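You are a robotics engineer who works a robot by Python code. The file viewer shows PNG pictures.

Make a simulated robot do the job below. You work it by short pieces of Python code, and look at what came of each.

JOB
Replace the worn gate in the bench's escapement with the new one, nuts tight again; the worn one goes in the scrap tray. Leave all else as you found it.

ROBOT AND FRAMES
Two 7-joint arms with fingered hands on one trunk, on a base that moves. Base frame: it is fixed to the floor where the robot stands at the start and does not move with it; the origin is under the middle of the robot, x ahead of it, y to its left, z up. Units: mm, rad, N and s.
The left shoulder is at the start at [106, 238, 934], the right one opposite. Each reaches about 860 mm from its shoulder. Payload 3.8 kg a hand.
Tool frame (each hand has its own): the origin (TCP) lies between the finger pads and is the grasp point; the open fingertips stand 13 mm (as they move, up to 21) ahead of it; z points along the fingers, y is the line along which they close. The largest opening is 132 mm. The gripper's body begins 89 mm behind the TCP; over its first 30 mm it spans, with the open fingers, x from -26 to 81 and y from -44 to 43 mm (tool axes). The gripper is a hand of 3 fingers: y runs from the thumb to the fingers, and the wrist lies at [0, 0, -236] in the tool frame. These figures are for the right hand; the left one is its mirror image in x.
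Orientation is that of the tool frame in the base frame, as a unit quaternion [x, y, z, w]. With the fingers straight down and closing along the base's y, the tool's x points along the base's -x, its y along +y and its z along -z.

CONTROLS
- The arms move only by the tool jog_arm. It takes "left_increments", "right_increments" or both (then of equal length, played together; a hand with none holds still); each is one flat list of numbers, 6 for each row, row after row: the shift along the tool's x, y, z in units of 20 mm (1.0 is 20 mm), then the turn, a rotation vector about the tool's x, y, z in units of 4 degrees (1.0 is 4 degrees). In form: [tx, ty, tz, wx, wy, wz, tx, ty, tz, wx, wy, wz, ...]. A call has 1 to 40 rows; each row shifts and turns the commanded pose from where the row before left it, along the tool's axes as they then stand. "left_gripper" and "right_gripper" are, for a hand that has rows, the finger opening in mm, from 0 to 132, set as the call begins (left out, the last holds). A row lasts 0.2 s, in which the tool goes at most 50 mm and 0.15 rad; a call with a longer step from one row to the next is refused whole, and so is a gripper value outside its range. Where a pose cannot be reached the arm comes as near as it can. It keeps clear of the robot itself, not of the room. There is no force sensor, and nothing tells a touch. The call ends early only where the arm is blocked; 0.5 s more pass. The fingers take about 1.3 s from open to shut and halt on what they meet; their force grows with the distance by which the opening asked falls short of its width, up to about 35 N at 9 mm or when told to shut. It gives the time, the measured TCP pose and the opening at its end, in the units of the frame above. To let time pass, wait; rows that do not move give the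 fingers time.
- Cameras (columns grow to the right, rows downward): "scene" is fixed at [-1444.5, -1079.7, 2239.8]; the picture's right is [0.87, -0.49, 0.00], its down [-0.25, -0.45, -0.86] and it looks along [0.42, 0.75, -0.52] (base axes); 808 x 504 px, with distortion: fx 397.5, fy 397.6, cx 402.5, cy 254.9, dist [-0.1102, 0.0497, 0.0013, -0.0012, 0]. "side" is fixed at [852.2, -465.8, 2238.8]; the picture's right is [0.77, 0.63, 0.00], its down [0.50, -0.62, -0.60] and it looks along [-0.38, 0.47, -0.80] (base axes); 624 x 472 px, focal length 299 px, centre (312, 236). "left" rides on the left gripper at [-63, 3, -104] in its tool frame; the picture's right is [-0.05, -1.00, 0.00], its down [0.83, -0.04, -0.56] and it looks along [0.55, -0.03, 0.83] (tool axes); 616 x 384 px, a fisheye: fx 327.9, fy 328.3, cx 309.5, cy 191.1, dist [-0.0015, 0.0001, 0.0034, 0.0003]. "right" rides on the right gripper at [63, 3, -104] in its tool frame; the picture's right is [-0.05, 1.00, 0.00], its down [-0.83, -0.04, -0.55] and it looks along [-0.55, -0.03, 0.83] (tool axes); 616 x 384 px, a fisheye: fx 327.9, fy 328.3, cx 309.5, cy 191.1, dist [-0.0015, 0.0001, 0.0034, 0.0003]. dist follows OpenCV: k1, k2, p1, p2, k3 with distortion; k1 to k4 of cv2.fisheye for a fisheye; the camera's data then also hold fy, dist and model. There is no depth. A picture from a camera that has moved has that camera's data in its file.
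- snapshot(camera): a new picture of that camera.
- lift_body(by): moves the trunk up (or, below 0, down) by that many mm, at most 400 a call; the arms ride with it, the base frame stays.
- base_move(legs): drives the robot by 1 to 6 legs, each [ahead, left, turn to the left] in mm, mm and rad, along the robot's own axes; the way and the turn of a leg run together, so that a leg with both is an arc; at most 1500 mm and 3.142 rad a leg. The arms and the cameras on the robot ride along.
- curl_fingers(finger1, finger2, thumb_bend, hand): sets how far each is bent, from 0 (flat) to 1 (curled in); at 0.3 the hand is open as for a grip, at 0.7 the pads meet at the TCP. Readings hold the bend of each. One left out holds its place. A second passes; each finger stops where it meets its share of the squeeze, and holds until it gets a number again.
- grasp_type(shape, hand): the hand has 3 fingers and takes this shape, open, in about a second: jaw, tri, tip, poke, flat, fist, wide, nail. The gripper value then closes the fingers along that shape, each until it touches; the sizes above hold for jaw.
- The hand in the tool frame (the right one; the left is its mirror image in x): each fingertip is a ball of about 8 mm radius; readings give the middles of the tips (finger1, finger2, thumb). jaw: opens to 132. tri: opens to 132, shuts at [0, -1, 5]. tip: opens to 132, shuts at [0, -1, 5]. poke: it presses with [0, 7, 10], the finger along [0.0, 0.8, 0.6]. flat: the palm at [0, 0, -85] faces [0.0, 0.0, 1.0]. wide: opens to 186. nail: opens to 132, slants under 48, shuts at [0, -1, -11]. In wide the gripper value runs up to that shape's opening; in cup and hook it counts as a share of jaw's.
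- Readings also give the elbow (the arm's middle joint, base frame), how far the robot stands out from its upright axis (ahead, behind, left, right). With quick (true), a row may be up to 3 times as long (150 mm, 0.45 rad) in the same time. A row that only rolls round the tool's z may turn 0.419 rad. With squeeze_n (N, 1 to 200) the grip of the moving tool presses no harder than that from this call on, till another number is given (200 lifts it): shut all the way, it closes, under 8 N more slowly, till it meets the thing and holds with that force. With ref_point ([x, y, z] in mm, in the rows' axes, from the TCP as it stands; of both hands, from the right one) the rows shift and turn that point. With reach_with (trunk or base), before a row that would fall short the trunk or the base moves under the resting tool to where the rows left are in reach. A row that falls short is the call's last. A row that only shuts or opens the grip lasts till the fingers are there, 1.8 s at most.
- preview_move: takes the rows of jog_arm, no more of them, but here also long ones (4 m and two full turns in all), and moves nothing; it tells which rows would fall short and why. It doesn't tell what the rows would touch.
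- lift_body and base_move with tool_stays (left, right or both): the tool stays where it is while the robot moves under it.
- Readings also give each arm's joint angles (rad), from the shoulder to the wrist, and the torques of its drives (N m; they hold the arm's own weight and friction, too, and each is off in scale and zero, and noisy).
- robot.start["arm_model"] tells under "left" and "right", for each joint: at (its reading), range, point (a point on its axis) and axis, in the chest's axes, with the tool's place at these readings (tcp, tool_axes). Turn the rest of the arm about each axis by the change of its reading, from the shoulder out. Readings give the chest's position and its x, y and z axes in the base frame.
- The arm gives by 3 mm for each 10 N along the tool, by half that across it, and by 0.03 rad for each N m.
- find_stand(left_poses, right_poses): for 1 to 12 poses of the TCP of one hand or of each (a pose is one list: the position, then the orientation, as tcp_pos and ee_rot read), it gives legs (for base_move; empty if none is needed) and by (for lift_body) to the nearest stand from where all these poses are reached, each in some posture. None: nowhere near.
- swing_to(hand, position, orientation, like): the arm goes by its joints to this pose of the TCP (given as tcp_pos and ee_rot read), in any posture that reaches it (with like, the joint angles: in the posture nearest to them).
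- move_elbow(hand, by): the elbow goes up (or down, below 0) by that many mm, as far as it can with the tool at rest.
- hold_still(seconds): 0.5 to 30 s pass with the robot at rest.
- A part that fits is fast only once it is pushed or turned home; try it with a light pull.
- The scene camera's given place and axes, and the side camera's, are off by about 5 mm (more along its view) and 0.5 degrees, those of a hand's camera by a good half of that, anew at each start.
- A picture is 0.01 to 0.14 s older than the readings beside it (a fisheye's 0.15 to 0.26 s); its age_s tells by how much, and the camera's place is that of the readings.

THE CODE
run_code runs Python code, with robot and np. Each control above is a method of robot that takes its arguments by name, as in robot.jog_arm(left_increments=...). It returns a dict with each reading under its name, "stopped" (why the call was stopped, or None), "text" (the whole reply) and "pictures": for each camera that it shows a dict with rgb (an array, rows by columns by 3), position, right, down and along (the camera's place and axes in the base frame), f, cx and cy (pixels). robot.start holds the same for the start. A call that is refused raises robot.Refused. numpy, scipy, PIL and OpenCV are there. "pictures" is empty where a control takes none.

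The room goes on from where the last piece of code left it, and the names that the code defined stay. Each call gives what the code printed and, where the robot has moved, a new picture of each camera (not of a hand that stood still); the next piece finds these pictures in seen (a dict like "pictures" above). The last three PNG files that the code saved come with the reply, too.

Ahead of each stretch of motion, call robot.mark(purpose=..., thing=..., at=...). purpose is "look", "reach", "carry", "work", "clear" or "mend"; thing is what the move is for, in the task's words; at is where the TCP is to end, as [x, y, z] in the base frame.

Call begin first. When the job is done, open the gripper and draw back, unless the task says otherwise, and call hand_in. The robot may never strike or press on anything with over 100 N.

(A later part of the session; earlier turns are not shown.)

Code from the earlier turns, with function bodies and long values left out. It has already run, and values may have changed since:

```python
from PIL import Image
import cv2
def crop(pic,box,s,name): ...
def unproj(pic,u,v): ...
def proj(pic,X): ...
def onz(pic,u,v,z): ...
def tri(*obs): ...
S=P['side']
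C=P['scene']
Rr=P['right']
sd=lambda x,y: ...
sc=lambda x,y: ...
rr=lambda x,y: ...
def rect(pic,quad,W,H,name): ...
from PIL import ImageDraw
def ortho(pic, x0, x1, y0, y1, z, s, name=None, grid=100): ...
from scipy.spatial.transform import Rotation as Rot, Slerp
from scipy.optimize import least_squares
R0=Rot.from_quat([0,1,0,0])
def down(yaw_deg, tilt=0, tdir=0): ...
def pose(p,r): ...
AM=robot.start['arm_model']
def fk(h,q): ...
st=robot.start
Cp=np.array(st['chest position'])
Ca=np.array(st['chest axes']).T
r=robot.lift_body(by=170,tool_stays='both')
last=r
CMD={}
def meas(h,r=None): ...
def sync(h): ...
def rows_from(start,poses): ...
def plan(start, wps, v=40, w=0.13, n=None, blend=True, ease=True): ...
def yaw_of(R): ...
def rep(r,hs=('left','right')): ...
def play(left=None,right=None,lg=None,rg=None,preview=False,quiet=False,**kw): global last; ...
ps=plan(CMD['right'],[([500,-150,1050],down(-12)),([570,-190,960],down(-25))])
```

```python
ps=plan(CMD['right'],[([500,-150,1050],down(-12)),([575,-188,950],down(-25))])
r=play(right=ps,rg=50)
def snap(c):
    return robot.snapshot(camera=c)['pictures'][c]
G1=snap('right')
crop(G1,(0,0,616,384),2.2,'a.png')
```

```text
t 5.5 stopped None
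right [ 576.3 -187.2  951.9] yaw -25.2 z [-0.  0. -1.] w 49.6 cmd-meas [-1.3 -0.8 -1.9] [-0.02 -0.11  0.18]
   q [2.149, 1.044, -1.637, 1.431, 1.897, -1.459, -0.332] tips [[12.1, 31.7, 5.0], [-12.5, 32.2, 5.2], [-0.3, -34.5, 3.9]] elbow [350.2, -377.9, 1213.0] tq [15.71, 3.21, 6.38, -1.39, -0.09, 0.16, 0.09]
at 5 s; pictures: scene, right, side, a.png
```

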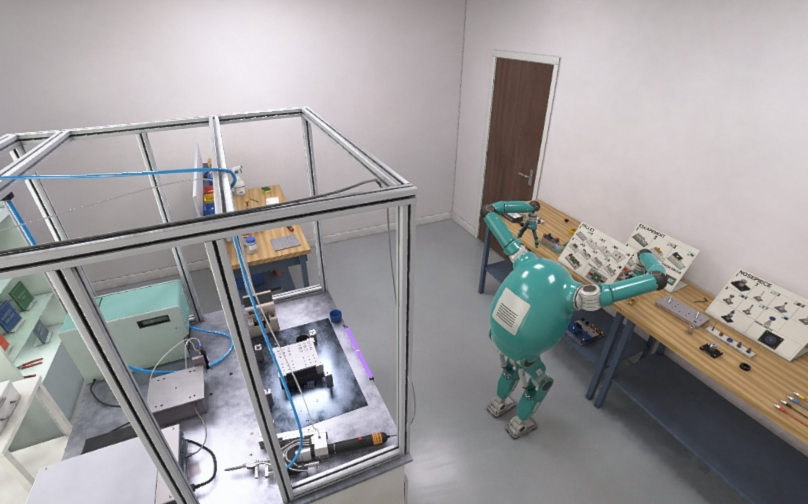

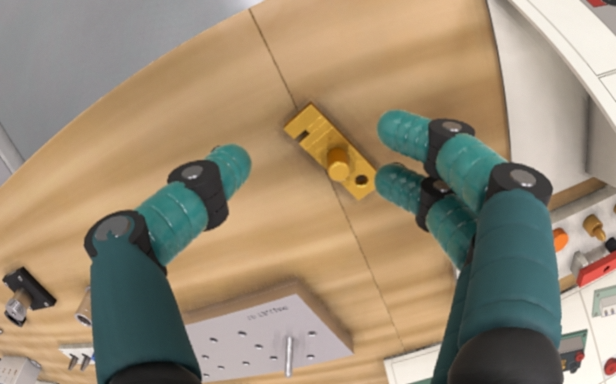

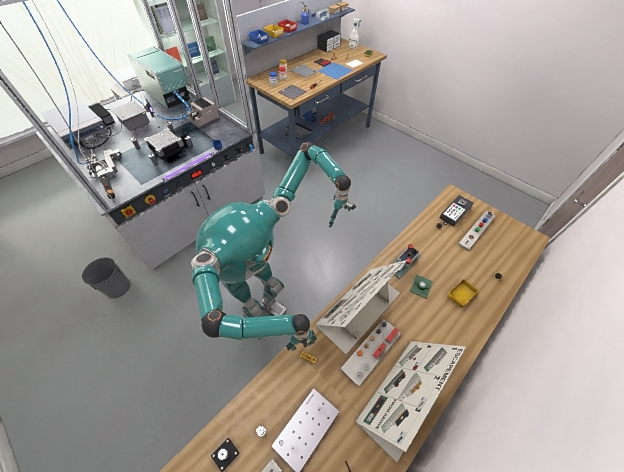

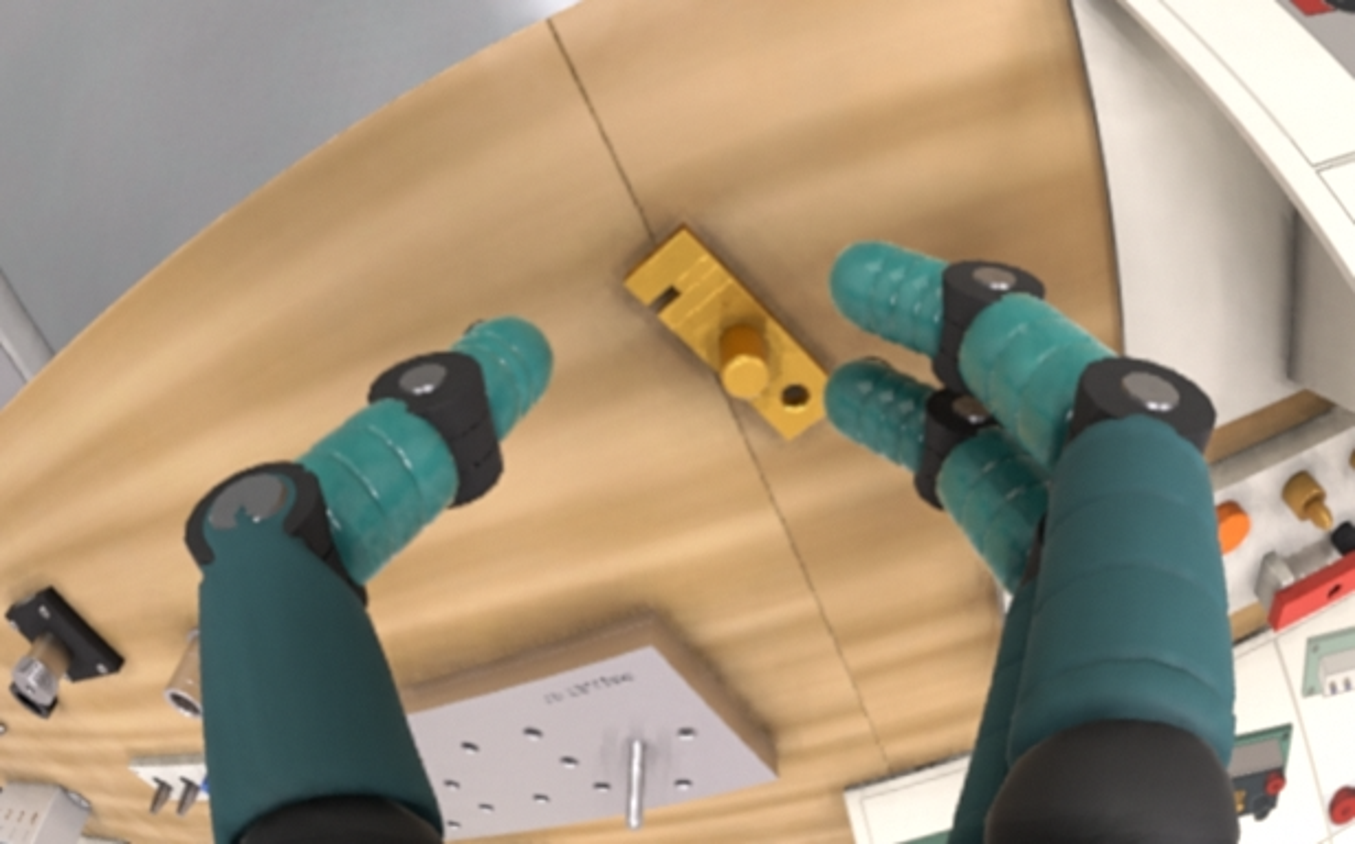

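```python
def zoom(pic,box,s,name,step=10):
    x0,y0,x1,y1=box
    # pixel centres at integer coords
    M=np.array([[1/s,0,x0],[0,1/s,y0]],float)
    im=cv2.warpAffine(pic['rgb'],M,(int((x1-x0)*s),int((y1-y0)*s)),flags=cv2.INTER_CUBIC|cv2.WARP_INVERSE_MAP)
    I=Image.fromarray(im);D=ImageDraw.Draw(I)
    for x in range(int(np.ceil(x0/step)*step),int(x1),step):
        D.text(((x-x0)*s-8,2),str(x),fill=(255,255,255)); D.line([((x-x0)*s,12),((x-x0)*s,18)],fill=(255,255,255))
    for y in range(int(np.ceil(y0/step)*step),int(y1),step):
        D.text((2,(y-y0)*s-5),str(y),fill=(255,255,255)); D.line([(22,(y-y0)*s),(28,(y-y0)*s)],fill=(255,255,255))
    if name:I.save(name)
    return I
zoom(G1,(270,90,390,210),10,'a.png')
zoom(Rr,(140,185,190,245),16,'b.png')
print({k:v for k,v in G1.items() if k!='rgb'})
p,R=meas('right')
print(proj(G1,[p+R.apply(t) for t in last['right_fingertips']]))
```

```text
{'position': array([ 521.9, -156.9, 1054.4]), 'right': array([ 0.47,  0.88, -0.  ]), 'down': array([ 0.74, -0.39,  0.55]), 'along': array([ 0.49, -0.26, -0.83]), 'f': 327.9, 'cx': 309.5, 'cy': 191.1, 'fy': 328.3, 'dist': array([-0.,  0.,  0.,  0.]), 'model': 'fisheye', 'age_s': 0.23}
[[391.99 139.09]
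 [388.3  194.33]
 [218.71 177.13]]
at 5 s; pictures: a.png, b.png
```

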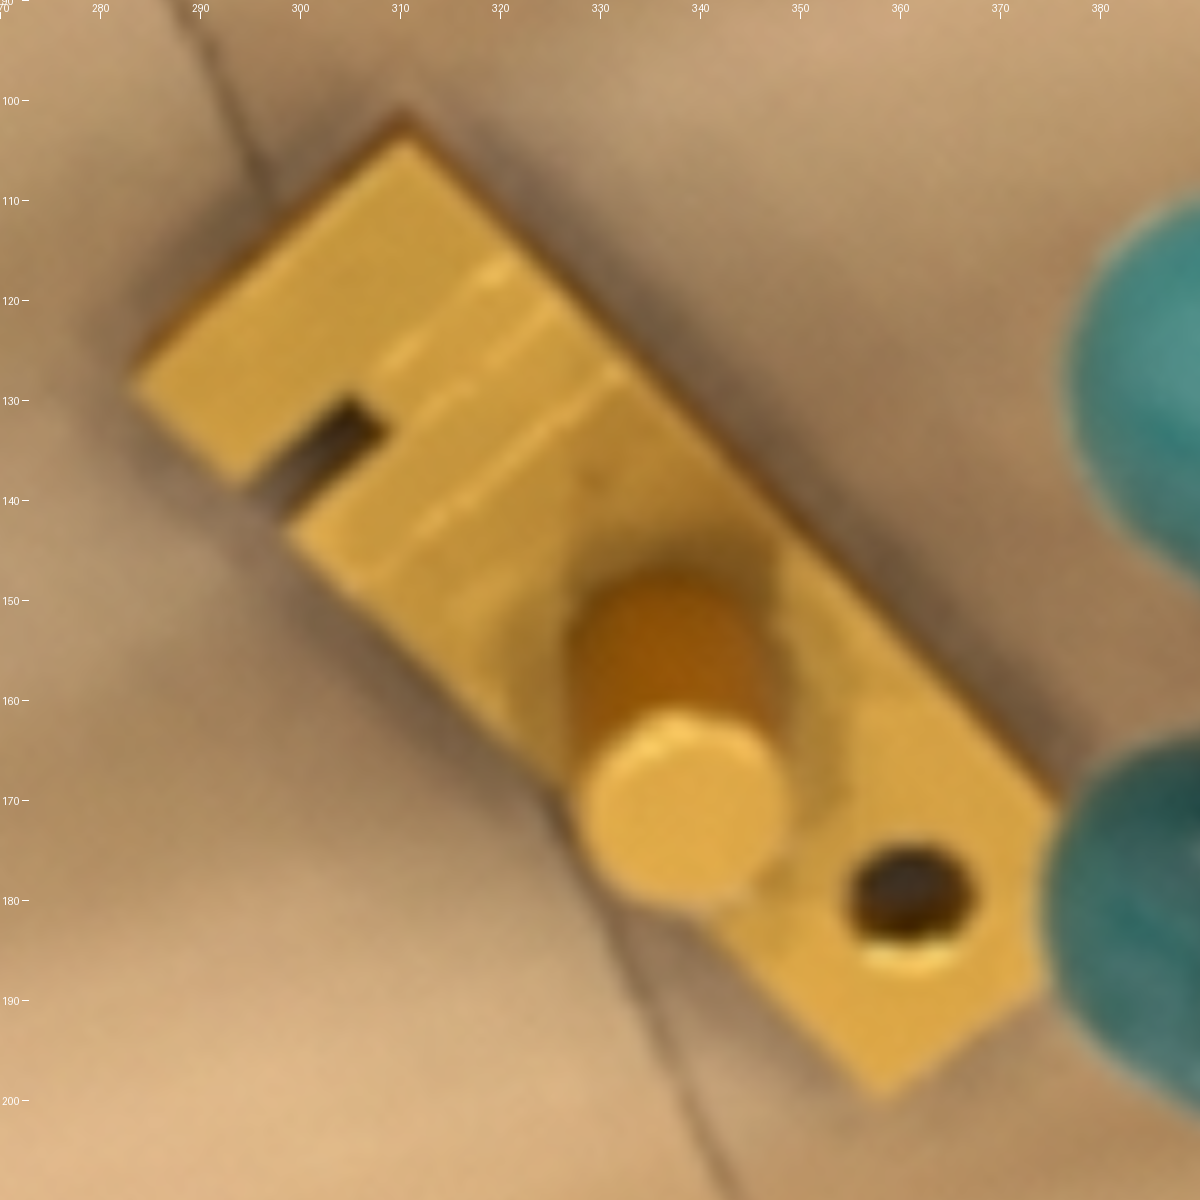

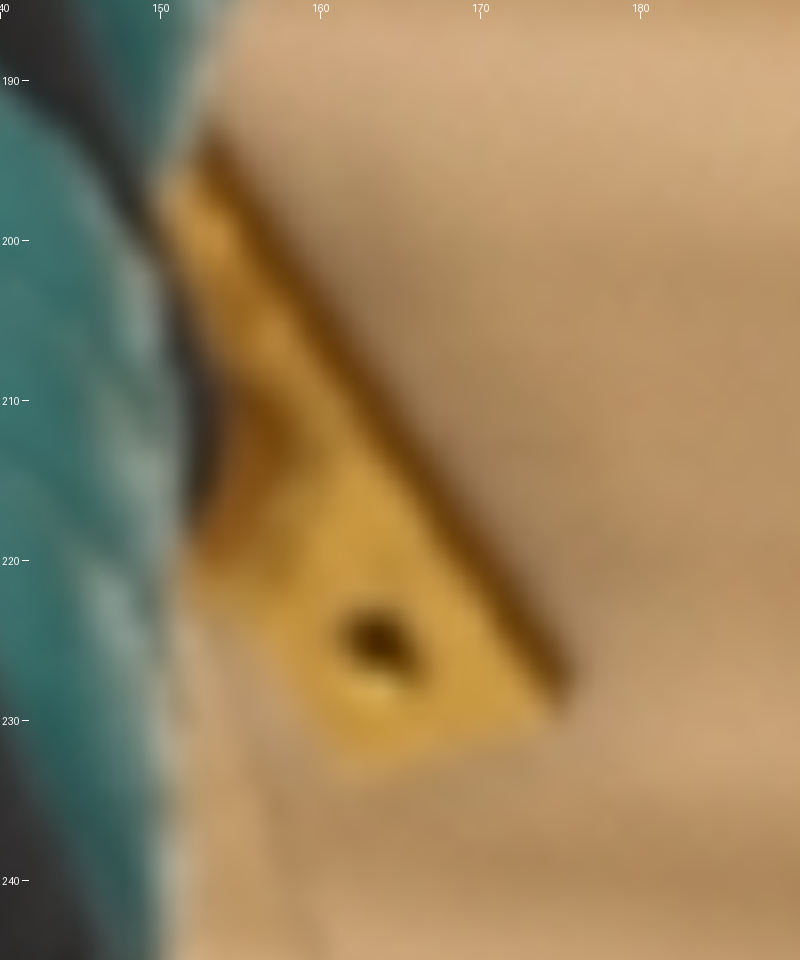

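```python
print('hole',tri((G1,361,181),(Rr,163.7,226)), tri((G1,361,181),(S,290+382/16-.5,340+313/16-.5)))
print('corner',tri((G1,358,200.3),(Rr,162,234)))
for z in (846,):
    A,B,Cc,Hh=[onz(G1,u,v,z) for u,v in [(310.5,103.3),(282.7,128.8),(358,200.3),(361,181)]]
    print(A,B,Cc,Hh,np.linalg.norm(A-B),np.linalg.norm(B-Cc),np.degrees(np.arctan2(*(Cc-B)[[1,0]])))
    print('pegbase',onz(G1,336.5,156.5,z))
    for zt in (866,870,874,878): print('pegtop',onz(G1,338.3,171,zt))
zoom(G1,(360,95,440,215),9,'a.png')
zoom(G1,(180,125,270,215),10,'b.png')
```

```text
hole (array([ 640.4, -181.7,  864.9]), [1.4, 1.4]) (array([ 631.8, -182.3,  878.8]), [3.0, 3.0])
corner (array([ 654.7, -189.9,  864.8]), [1.1, 1.1])
[ 582.74 -189.17  846.  ] [ 590.02 -214.64  846.  ] [ 669.34 -192.98  846.  ] [ 654.04 -183.9   846.  ] 26.484482419775446 82.22971377807059 15.27158872855438
pegbase [ 626.72 -191.4   846.  ]
pegtop [ 627.03 -191.73  866.  ]
pegtop [ 624.79 -190.99  870.  ]
pegtop [ 622.56 -190.25  874.  ]
pegtop [ 620.33 -189.51  878.  ]
at 5 s; pictures: a.png, b.png
```

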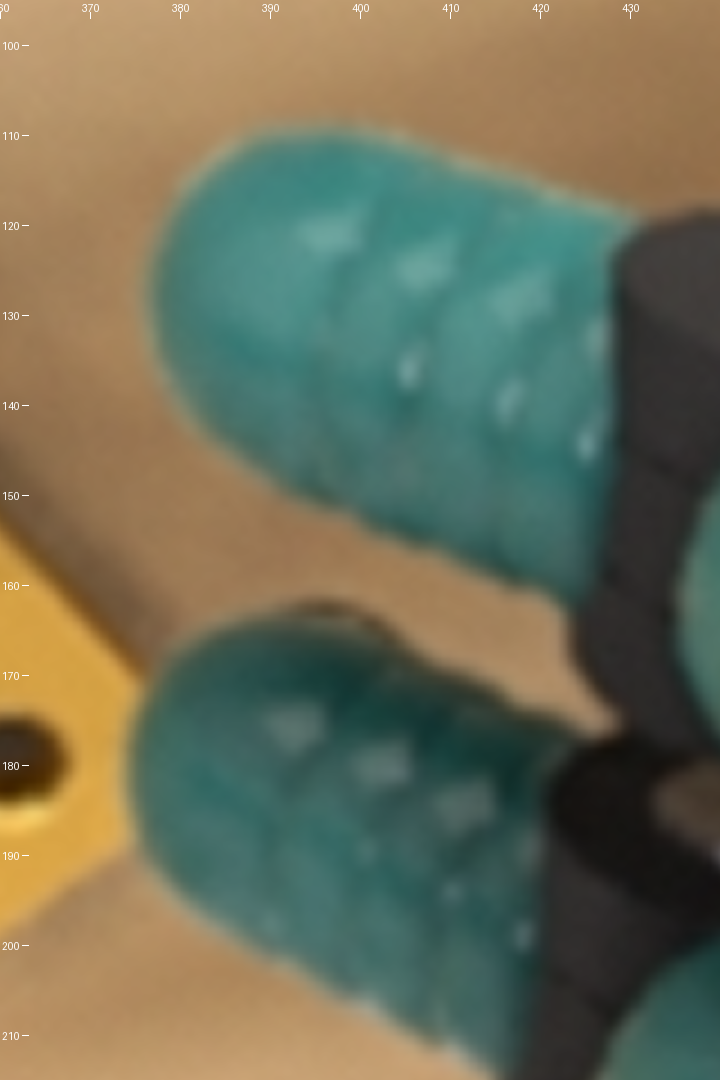

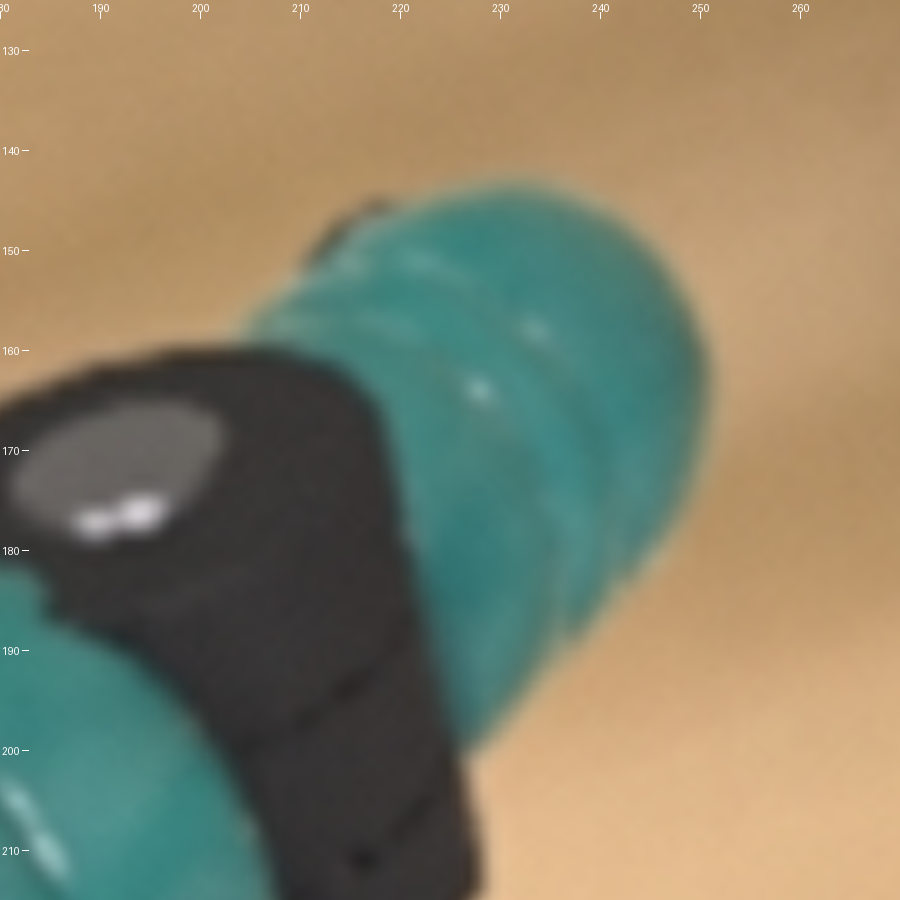

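```python
LOG=[]  # (name,hand,pic,readings)
def keep(name,h):
    pic=snap(h); d={k:last[k] for k in last if k not in('pictures','text')}
    pic=dict(pic); pic['rd']=d; pic['h']=h; LOG.append((name,pic)); return pic
G1['rd']={k:last[k] for k in last if k not in('pictures','text')};G1['h']='right'
Rr['rd']={k:st[k] for k in st if k not in('pictures','text')};Rr['h']='right'
CMD['right']=(CMD['right'][0]+np.array([1.0,0.8,1.6]),CMD['right'][1])
ps=plan(CMD['right'],[([614,-188,925],down(-75))])
r=play(right=ps,rg=36)
G2=keep('G2','right')
crop(G2,(0,0,616,384),2.2,'a.png')
```

```text
t 8.0 stopped None
right [ 614.4 -188.3  925.2] yaw -75.0 z [-0. -0. -1.] w 35.7 cmd-meas [-0.4  0.3 -0.2] [ 0.09 -0.07  0.05]
   q [2.135, 0.93, -1.751, 1.227, 1.953, -1.384, 0.41] tips [[12.2, 25.4, 4.8], [-11.1, 26.2, 4.9], [0.0, -27.5, 3.4]] elbow [363.4, -353.1, 1207.3] tq [18.56, 4.03, 6.3, -2.17, -0.1, 0.15, 0.09]
at 8 s; pictures: scene, right, side, a.png
```

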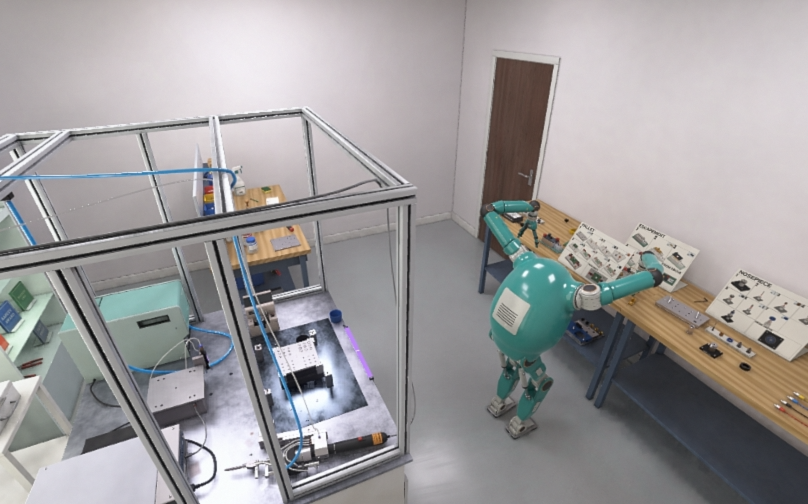

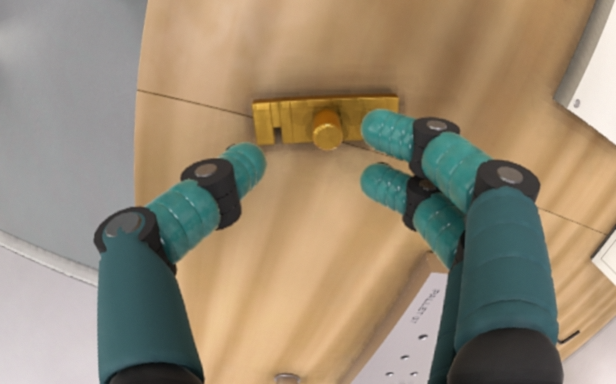

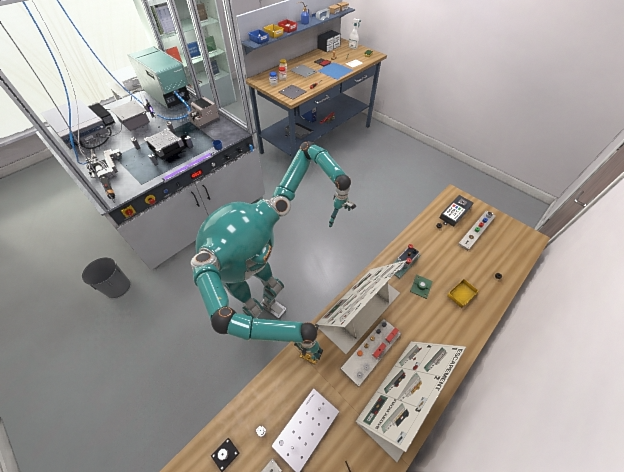

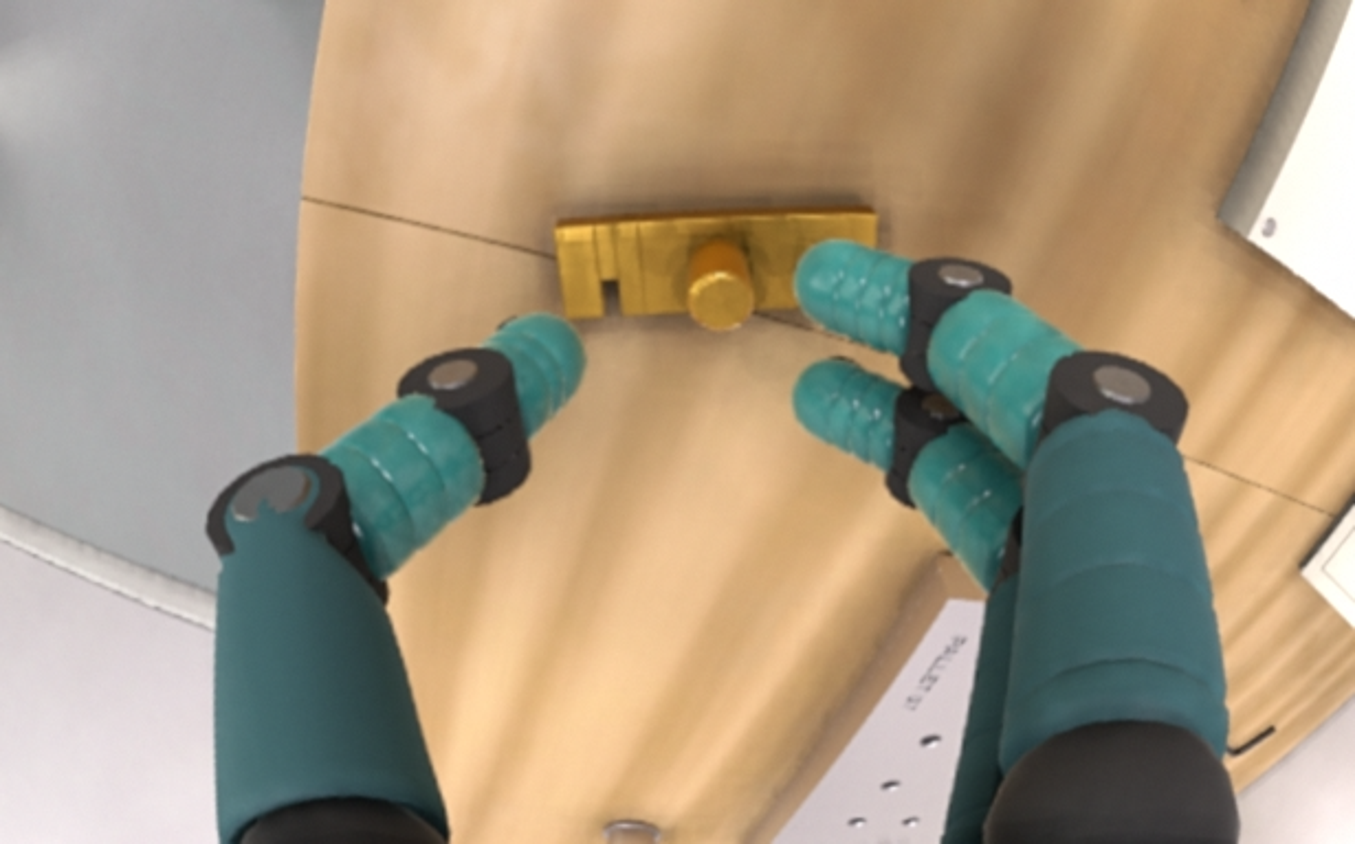

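```python
def camT(pic):
    p,R=meas(pic['h'],pic['rd']); M=np.stack([pic['right'],pic['down'],pic['along']],1)
    return R.inv().apply(pic['position']-p), (R.inv()*Rot.from_matrix(M))
for pic in (Rr,G1,G2):
    a,b=camT(pic); print(a,b.as_matrix().T.round(4).tolist())
zoom(G2,(240,80,410,180),7.5,'a.png')
def tealmask(pic):
    im=pic['rgb'].astype(float); return (im[...,1]+im[...,2])/2-im[...,0]
from scipy.ndimage import map_coordinates
def tip_contour(pic,c,r,a0,a1,n=15):
    T=tealmask(pic); pts=[]
    for a in np.radians(np.linspace(a0,a1,n)):
        rr_=np.arange(r-7,r+7,0.1); u=c[0]+rr_*np.cos(a); v=c[1]+rr_*np.sin(a)
        # luminance-independent edge: use the red channel gradient
        pr=map_coordinates(cv2.GaussianBlur(pic['rgb'][...,0].astype(np.float32),(0,0),0.6),[v,u],order=3); g=np.abs(np.gradient(pr))
        i=np.argmax(g); pts.append((u[i],v[i]))
    return np.array(pts)
def fit_sphere(pic,pts):
    d=np.array([unproj(pic,u,v)[1] for u,v in pts]); n=np.linalg.lstsq(d,np.ones(len(d)),rcond=None)[0]
    c=1/np.linalg.norm(n); ax=n*c; ang=np.arccos(c); res=(np.arccos(d@ax)-ang)*328
    return ax,ang,res.std()
TIPS=[]
for pic,cs in ((G1,[(396.5,129),(392.5,181.5),(231,163.5)]),(G2,[(381,128),(378.5,181),(245,162)]),(Rr,[(496,128),(485,177),(139,171)])):
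    p,R=meas('right',pic['rd'])
    for i,c in enumerate(cs):
        a0,a1=((130,250) if i<2 else (-80,30))
        if pic is Rr: a0,a1=((170,290) if i==0 else (160,250) if i==1 else (-100,10))
        pts=tip_contour(pic,c,19 if pic is not Rr else 18,a0,a1); ax,ang,sd_=fit_sphere(pic,pts)
        uv=proj(pic,pic['position']+ax*130)[0]
        t=pic['rd']['right_fingertips'][i]; X=p+R.apply(t)
        print(i,uv,'ang px %.1f'%(ang*328),'sd %.2f'%sd_,'pred',proj(pic,X)[0],'dist nominal %.1f'%np.linalg.norm(X-pic['position']),'dist if r8 %.1f'%(8/np.sin(ang)))
        TIPS.append((pic,i,pts))
```

```text
[  62.1     2.38 -101.7 ] [[-0.0529, 0.9986, 0.0021], [-0.8316, -0.0429, -0.5537], [-0.5529, -0.031, 0.8327]]
[  62.32    4.23 -102.38] [[-0.0497, 0.9988, 0.0022], [-0.8308, -0.0401, -0.5552], [-0.5544, -0.0294, 0.8317]]
[  62.56    2.71 -104.08] [[-0.0515, 0.9987, 0.0005], [-0.831, -0.0425, -0.5546], [-0.5539, -0.029, 0.8321]]
0 [396.22 128.76] ang px 19.1 sd 0.13 pred [391.99 139.09] dist nominal 121.7 dist if r8 137.3
1 [391.36 181.13] ang px 17.3 sd 0.16 pred [388.3  194.33] dist nominal 134.0 dist if r8 152.0
2 [230.4  164.49] ang px 20.4 sd 0.12 pred [218.71 177.13] dist nominal 129.3 dist if r8 128.7
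0 [381.1  128.68] ang px 19.1 sd 0.15 pred [378.26 138.03] dist nominal 122.1 dist if r8 137.2
1 [377.61 181.14] ang px 17.8 sd 0.14 pred [376.97 190.53] dist nominal 133.6 dist if r8 147.7
2 [244.55 164.17] ang px 20.9 sd 0.26 pred [240.04 174.71] dist nominal 128.0 dist if r8 125.4
0 [493.38 128.78] ang px 17.1 sd 0.84 pred [495.01 141.3 ] dist nominal 138.5 dist if r8 153.5
1 [483.34 177.19] ang px 16.8 sd 0.37 pred [486.04 188.41] dist nominal 148.4 dist if r8 156.5
2 [138.84 170.88] ang px 18.8 sd 0.24 pred [134.67 182.23] dist nominal 144.5 dist if r8 139.7
at 8 s; pictures: a.png
```

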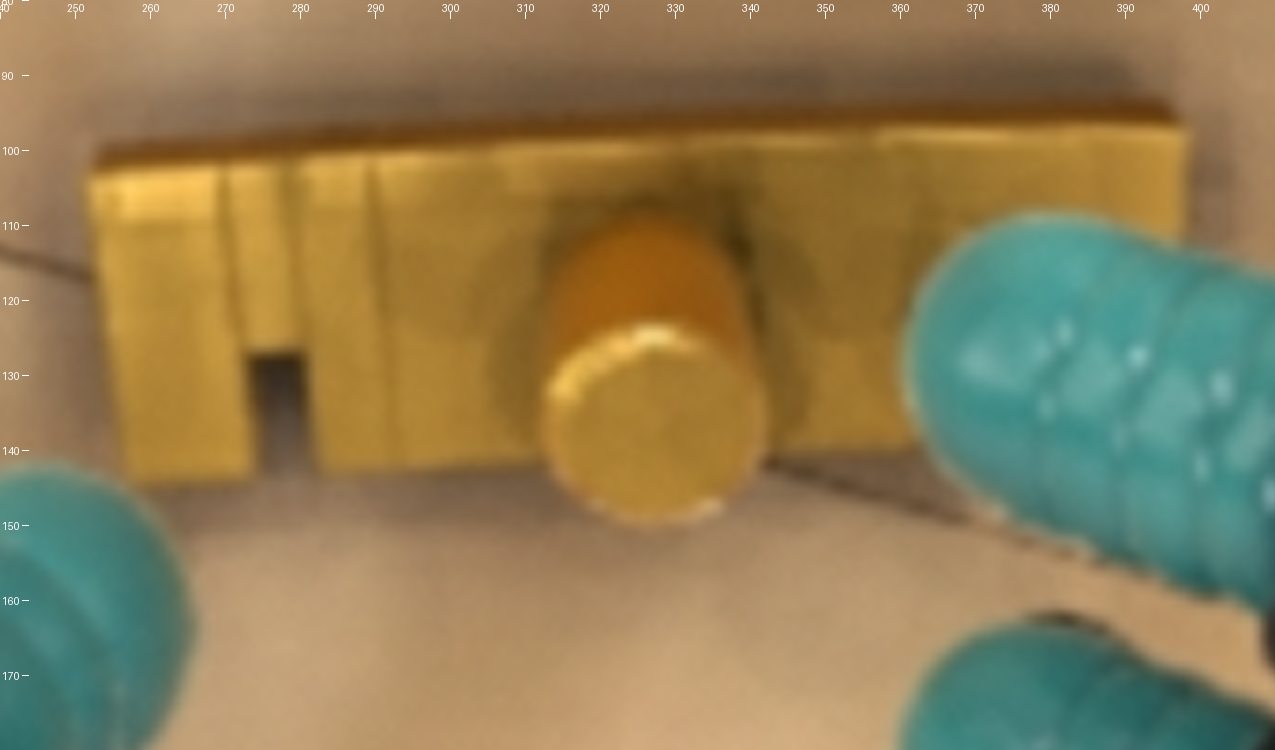

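```python
MOUNT={'right':np.array([63,3,-104.]),'left':np.array([-63,3,-104.])}
MR={'right':Rot.from_matrix(np.mean([camT(p)[1].as_matrix() for p in (Rr,G1,G2)],0))}
def tool_of(pic):
    h=pic['h']; Rc=Rot.from_matrix(np.stack([pic['right'],pic['down'],pic['along']],1)); R=Rc*MR[h].inv()
    return pic['position']-R.apply(MOUNT[h]),R
for pic in (Rr,G1,G2):
    p,R=tool_of(pic); rd=pic['rd']; Cp=np.array(rd['chest position']);Ca=np.array(rd['chest axes']).T
    print(p,yaw_of(R),R.apply([0,0,1])*1000,'read',rd['right_tcp_pos'],'fk',Cp+Ca@fk('right',rd['right_joint angles'])[0])
zoom(G1,(180,270,400,384),5.5,'a.png')
zoom(G2,(340,240,470,384),6,'b.png')
zoom(Rr,(0,210,100,320),8,'c.png')
```

```text
[ 438.69   32.44 1086.14] -0.2026665499638292 [   -0.95     1.52 -1000.  ] read [437.9, 33.2, 1088.5] fk [ 437.98   32.23 1086.91]
[ 577.53 -186.38  950.33] -25.087364269368695 [   -1.5     -0.45 -1000.  ] read [576.3, -187.2, 951.9] fk [ 577.06 -188.12  952.07]
[ 614.34 -188.79  925.29] -75.05263471331156 [   -0.12    -1.47 -1000.  ] read [614.4, -188.3, 925.2] fk [ 613.45 -187.56  925.87]
at 8 s; pictures: a.png, b.png, c.png
```

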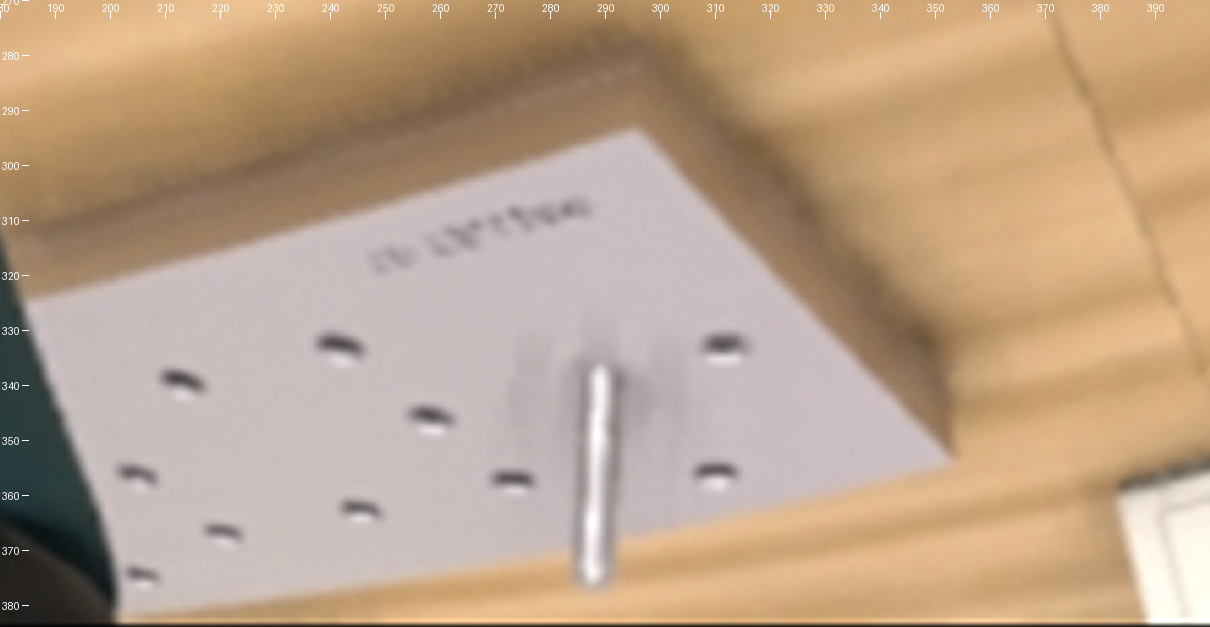

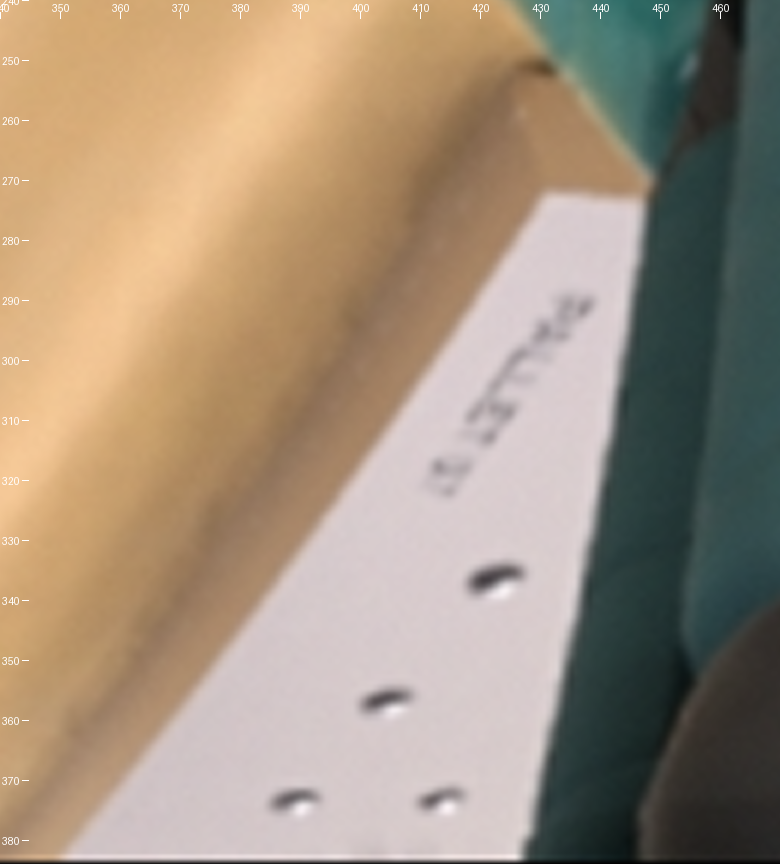

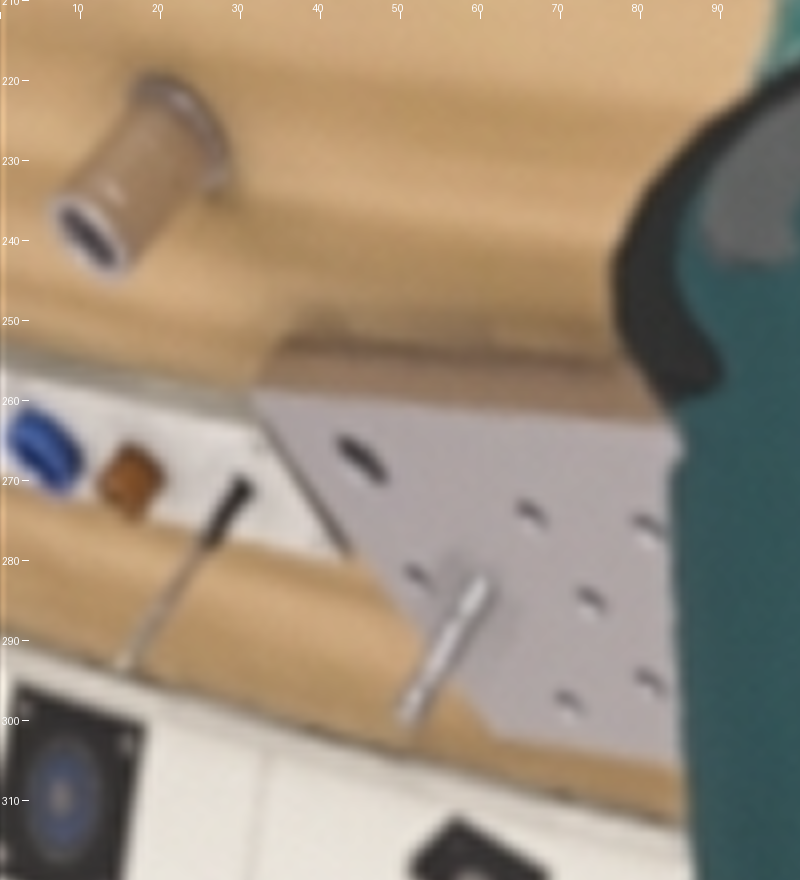

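```python
def campic(pic,tool,dm):
    h=pic['h'];p,R=tool
    Rc=(R*MR[h]*Rot.from_rotvec(dm[3:6])).as_matrix()
    q={k:pic[k] for k in pic if k not in('position','right','down','along')}
    q.update(position=p+R.apply(MOUNT[h]+dm[:3]),right=Rc[:,0],down=Rc[:,1],along=Rc[:,2]); return q
def best_tool(pic):
    p1,R1=tool_of(pic); p2,R2=meas(pic['h'],pic['rd']); ps=[p1,p2];Rs=[R1,R2]
    if 'cmd' in pic: ps+= [pic['cmd'][0]]*2; Rs+=[pic['cmd'][1]]*2
    return np.mean(ps,0),Rot.concatenate(Rs).mean()
def bundle(pics,tracks,tips,dm0=np.zeros(6),sm=(3,3,4,.005,.005,.005),tipsig=1.0,sp=0.5,sr=0.0015,verbose=True,extra=None):
    tools=[best_tool(p) for p in pics]; names=list(tracks)
    X0=[tri(*[(campic(pics[i],tools[i],dm0),u,v) for i,u,v in tracks[n]])[0] for n in names]
    def unpack(x):
        dm=x[:6]; T=[(t[0]+x[6+6*i:9+6*i],Rot.from_rotvec(x[9+6*i:12+6*i])*t[1]) for i,t in enumerate(tools)]
        return dm,T,x[6+6*len(pics):].reshape(-1,3)
    def res(x):
        dm,T,X=unpack(x); cs=[campic(p,t,dm) for p,t in zip(pics,T)]; r=[(dm-dm0)/np.array(sm)]
        r.append((x[6:6+6*len(pics)].reshape(-1,6)/np.array([sp]*3+[sr]*3)).ravel())
        for n,Xn in zip(names,X):
            for i,u,v in tracks[n]: r.append((proj(cs[i],Xn)[0]-[u,v])/0.5)
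        for i,t,uv in tips:
            r.append((proj(cs[i],T[i][0]+T[i][1].apply(t))[0]-uv)/(2.5*tipsig))
        if extra: r.append(extra(dict(zip(names,X))))
        return np.concatenate(r)
    x0=np.concatenate([dm0,np.zeros(6*len(pics)),np.ravel(X0)])
    s=least_squares(res,x0,x_scale='jac'); dm,T,X=unpack(s.x); cov=np.linalg.pinv(s.jac.T@s.jac)
    if verbose:
        print('cost',2*s.cost,'n',len(s.fun)-len(x0),'dm',dm[:3],np.degrees(dm[3:]),'sd',np.sqrt(np.diag(cov))[:3])
        for n,Xn in zip(names,X): print(' ',n,Xn)
    return dm,[campic(p,t,dm) for p,t in zip(pics,T)],dict(zip(names,X)),T
G1['cmd']=(np.array([576,-187.2,951.6]),down(-25));G2['cmd']=CMD['right']
tr={'A':[(1,310.5,103.3),(2,251.7,102.8)],'B':[(1,282.7,128.8),(2,256.3,144.8)],'n1':[(1,305,129.5),(2,272.6,127)],'n2':[(1,309.5,133.5),(2,280.6,126.6)],
'n3':[(1,293.8,139),(2,273.8,144)],'n4':[(1,298,143.2),(2,282,143.5)],'peg':[(1,338.3,171),(2,327,136.5)],'pc':[(1,295.7,292.8),(2,430.8,271.7)],
'h1':[(1,241.8,333.5),(2,422.7,337)],'h2':[(1,213.2,340),(2,404.5,357.3)],'h3':[(1,205,356.7),(2,413.7,373.6)],
'hole':[(0,163.7,226),(1,361,181)],'C':[(0,162,234),(1,358,200.3)],'D':[(0,175,230),(2,398.6,96.8)]}
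def ex(X):
    z=np.array([X[k][2] for k in ('A','B','n1','n2','n3','n4','hole','C','D')]); z2=np.array([X[k][2] for k in ('pc','h1','h2','h3')])
    return np.concatenate([(z-z.mean())/0.1,(z2-z2.mean())/0.3])
tipobs=[]
for i,pic,uvs in ((1,G1,[(396.2,128.8),(391.4,181.1),(230.4,164.5)]),(2,G2,[(381.1,128.7),(377.6,181.1),(244.6,164.2)]),(0,Rr,[(493.4,128.8),(483.3,177.2),(138.8,170.9)])):
    for t,uv in zip(pic['rd']['right_fingertips'],uvs): tipobs.append((i,np.array(t),np.array(uv)))
o1=bundle([Rr,G1,G2],tr,[],extra=ex)
o2=bundle([Rr,G1,G2],tr,tipobs,extra=ex)
```

```text
cost 32.62458414461247 n 27 dm [-5.33 -0.41  0.02] [-0.35 -0.53 -0.16] sd [1.21 0.96 4.  ]
  A [ 581.45 -191.2   867.85]
  B [ 587.52 -214.6   867.88]
  n1 [ 594.64 -202.49  867.87]
  n2 [ 598.62 -201.38  867.87]
  n3 [ 596.94 -212.09  867.88]
  n4 [ 601.08 -211.04  867.87]
  peg [ 621.39 -193.81  886.08]
  pc [ 717.87 -278.68  879.85]
  h1 [ 754.44 -364.84  879.9 ]
  h2 [ 754.45 -405.36  879.91]
  h3 [ 784.87 -445.68  879.88]
  hole [ 645.98 -186.84  867.87]
  C [ 660.1  -195.11  867.87]
  D [ 654.75 -171.18  867.86]
cost 43.480813052839544 n 45 dm [-3.08 -0.71 -2.27] [-0.38 -0.28 -0.26] sd [0.63 0.51 0.88]
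  A [ 580.74 -190.27  867.89]
  B [ 586.97 -213.95  867.92]
  n1 [ 594.15 -201.66  867.91]
  n2 [ 598.18 -200.52  867.9 ]
  n3 [ 596.51 -211.38  867.92]
  n4 [ 600.7  -210.31  867.91]
  peg [ 621.2  -192.8   886.36]
  pc [ 719.24 -278.36  880.33]
  h1 [ 756.63 -365.51  880.38]
  h2 [ 756.75 -406.51  880.39]
  h3 [ 787.75 -447.28  880.37]
  hole [ 646.2  -185.66  867.91]
  C [ 660.55 -193.98  867.91]
  D [ 654.99 -169.77  867.9 ]
at 8 s; pictures: none, as the robot has not moved
```

```python
DM={'right':o2[0]}
robot.mark(purpose="reach",thing="new gate",at=[619,-193.4,884.5])
Rg=down(-74.6)
ps=plan(CMD['right'],[([618.9,-193.4,905],Rg),([618.9,-193.4,884.5],Rg)],v=18)
r=play(right=ps)
def keep(name,h):
    pic=dict(snap(h)); pic['rd']={k:last[k] for k in last if k not in('pictures','text')}; pic['h']=h; pic['cmd']=CMD[h]; LOG.append((name,pic)); return pic
def cal(pic): return campic(pic,best_tool(pic),DM[pic['h']])
G3=keep('G3','right')
zoom(G3,(200,90,440,250),5.5,'a.png')
for k in('A','B','D','peg'): print(k,proj(cal(G3),o2[2][k]))
```

```text
t 9.2 stopped None
right [ 618.8 -193.   886.2] yaw -74.5 z [-0.  0. -1.] w 35.7 cmd-meas [ 0.1 -0.4 -1.7] [-0.05 -0.25 -0.13]
   q [2.063, 0.911, -1.747, 1.203, 1.918, -1.33, 0.387] tips [[12.2, 25.4, 4.8], [-11.1, 26.2, 4.9], [0.0, -27.5, 3.4]] elbow [374.3, -348.7, 1182.3] tq [17.58, 3.6, 5.76, -1.75, -0.16, 0.19, 0.09]
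A [[224.03 119.95]]
B [[232.72 170.96]]
D [[411.47 112.55]]
peg [[319.15 165.56]]
at 9 s; pictures: scene, right, side, a.png
```

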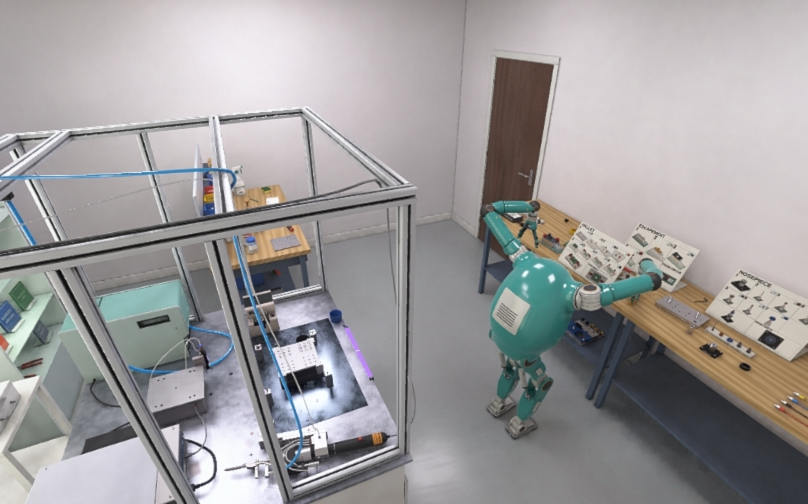

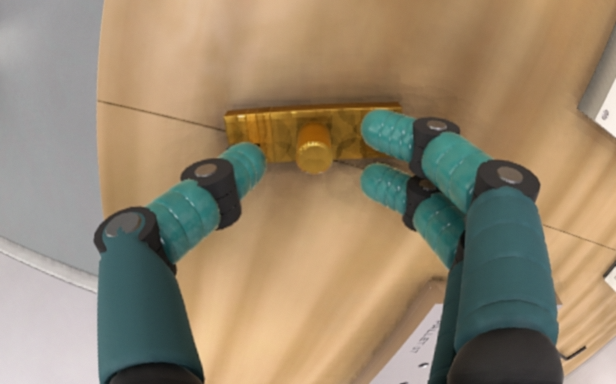

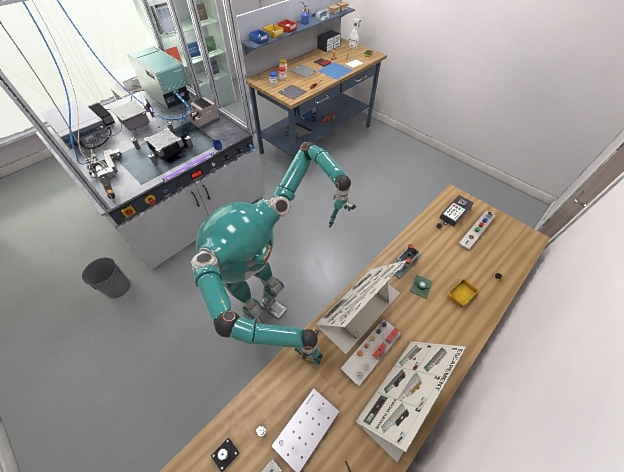

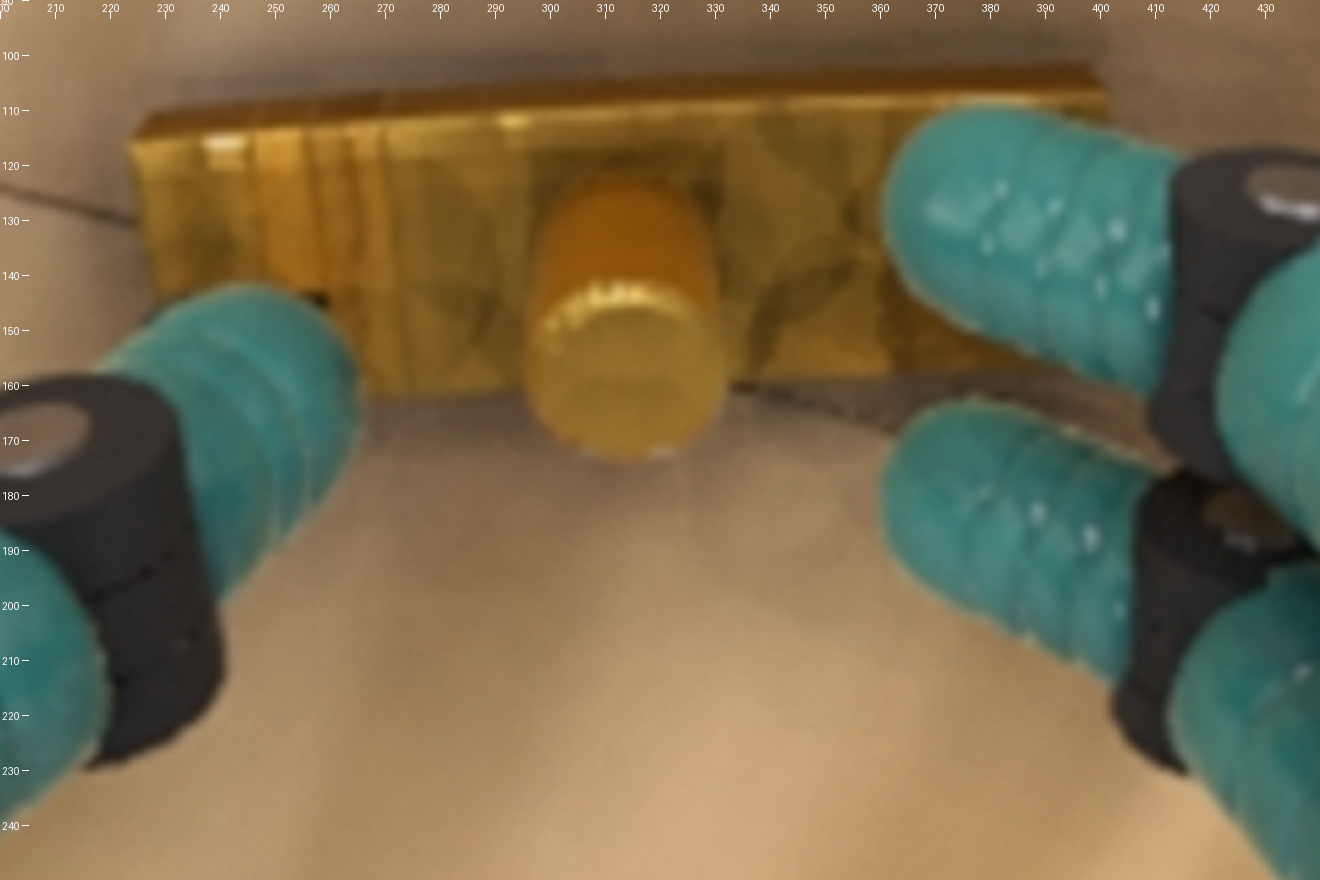

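```python
zoom(G3,(400,260,470,384),7,'a.png')
tr['A'].append((3,223.8,116));tr['D'].append((3,401.7,106.5));tr['peg'].append((3,314,157.3))
o1=bundle([Rr,G1,G2,G3],tr,[],extra=ex,sm=(5,5,5,.02,.02,.02))
o2=bundle([Rr,G1,G2,G3],tr,tipobs,extra=ex,sm=(5,5,5,.01,.01,.01))
for n in tr:
    print(n,[ (proj(o2[1][i],o2[2][n])[0]-[u,v]).round(1).tolist() for i,u,v in tr[n]])
for p,t in zip([Rr,G1,G2,G3],o2[3]):
    b=best_tool(p);print(t[0]-b[0],np.degrees((t[1]*b[1].inv()).as_rotvec()))
print(tool_of(G3)[0])
```

```text
cost 100.22672575018888 n 33 dm [-4.25  0.34  0.37] [ 0.53 -0.24 -0.98] sd [1.52 1.07 5.  ]
  A [ 580.35 -190.47  859.21]
  B [ 586.61 -214.39  859.25]
  n1 [ 593.79 -201.74  859.24]
  n2 [ 597.89 -200.53  859.23]
  n3 [ 596.31 -211.62  859.25]
  n4 [ 600.57 -210.46  859.23]
  peg [ 621.46 -192.33  877.95]
  pc [ 723.74 -279.75  868.56]
  h1 [ 761.94 -367.46  868.55]
  h2 [ 762.21 -408.89  868.54]
  h3 [ 793.38 -448.9   868.5 ]
  hole [ 646.34 -184.72  859.24]
  C [ 660.81 -192.96  859.23]
  D [ 654.72 -168.45  859.23]
cost 112.87033368605428 n 51 dm [-4.13 -0.59 -3.45] [ 0.31 -0.27 -0.56] sd [0.7  0.55 0.92]
  A [ 580.02 -190.68  864.36]
  B [ 586.06 -214.51  864.4 ]
  n1 [ 593.28 -201.99  864.4 ]
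  n2 [ 597.37 -200.81  864.39]
  n3 [ 595.73 -211.83  864.41]
  n4 [ 599.97 -210.71  864.39]
  peg [ 620.73 -192.77  883.07]
  pc [ 721.52 -280.02  874.64]
  h1 [ 759.09 -367.55  874.64]
  h2 [ 759.12 -408.74  874.64]
  h3 [ 790.03 -448.94  874.6 ]
  hole [ 645.79 -185.47  864.39]
  C [ 660.19 -193.77  864.39]
  D [ 654.01 -169.36  864.39]
A [[0.5, 0.7], [0.5, 0.7], [-1.0, -0.5]]
B [[-0.2, -0.5], [0.4, 0.1]]
n1 [[-0.0, -0.4], [0.3, 0.2]]
n2 [[0.1, -0.0], [-0.0, 0.1]]
n3 [[-0.4, -0.4], [0.5, -0.1]]
n4 [[0.0, -0.1], [0.0, 0.1]]
peg [[-0.1, -0.2], [-0.0, -0.7], [0.1, 0.6]]
pc [[-0.2, 0.9], [-0.3, -0.7]]
h1 [[-0.1, 0.3], [-0.1, -0.3]]
h2 [[-0.1, 0.0], [0.0, -0.1]]
h3 [[0.2, 0.0], [-0.2, 0.2]]
hole [[0.2, -0.2], [-0.1, 0.1]]
C [[-0.1, -0.4], [0.1, 0.2]]
D [[0.5, 0.3], [-1.9, -0.2], [1.3, 0.3]]
[-0.01  0.35 -0.23] [0.07 0.03 0.03]
[-0.24  0.04  0.59] [-0.05 -0.07 -0.02]
[-1.05 -0.33 -2.22] [0.02 0.11 0.06]
[ 1.31 -0.06  1.86] [ 0.02 -0.02 -0.04]
[ 620.69 -193.92  886.  ]
at 9 s; pictures: a.png
```

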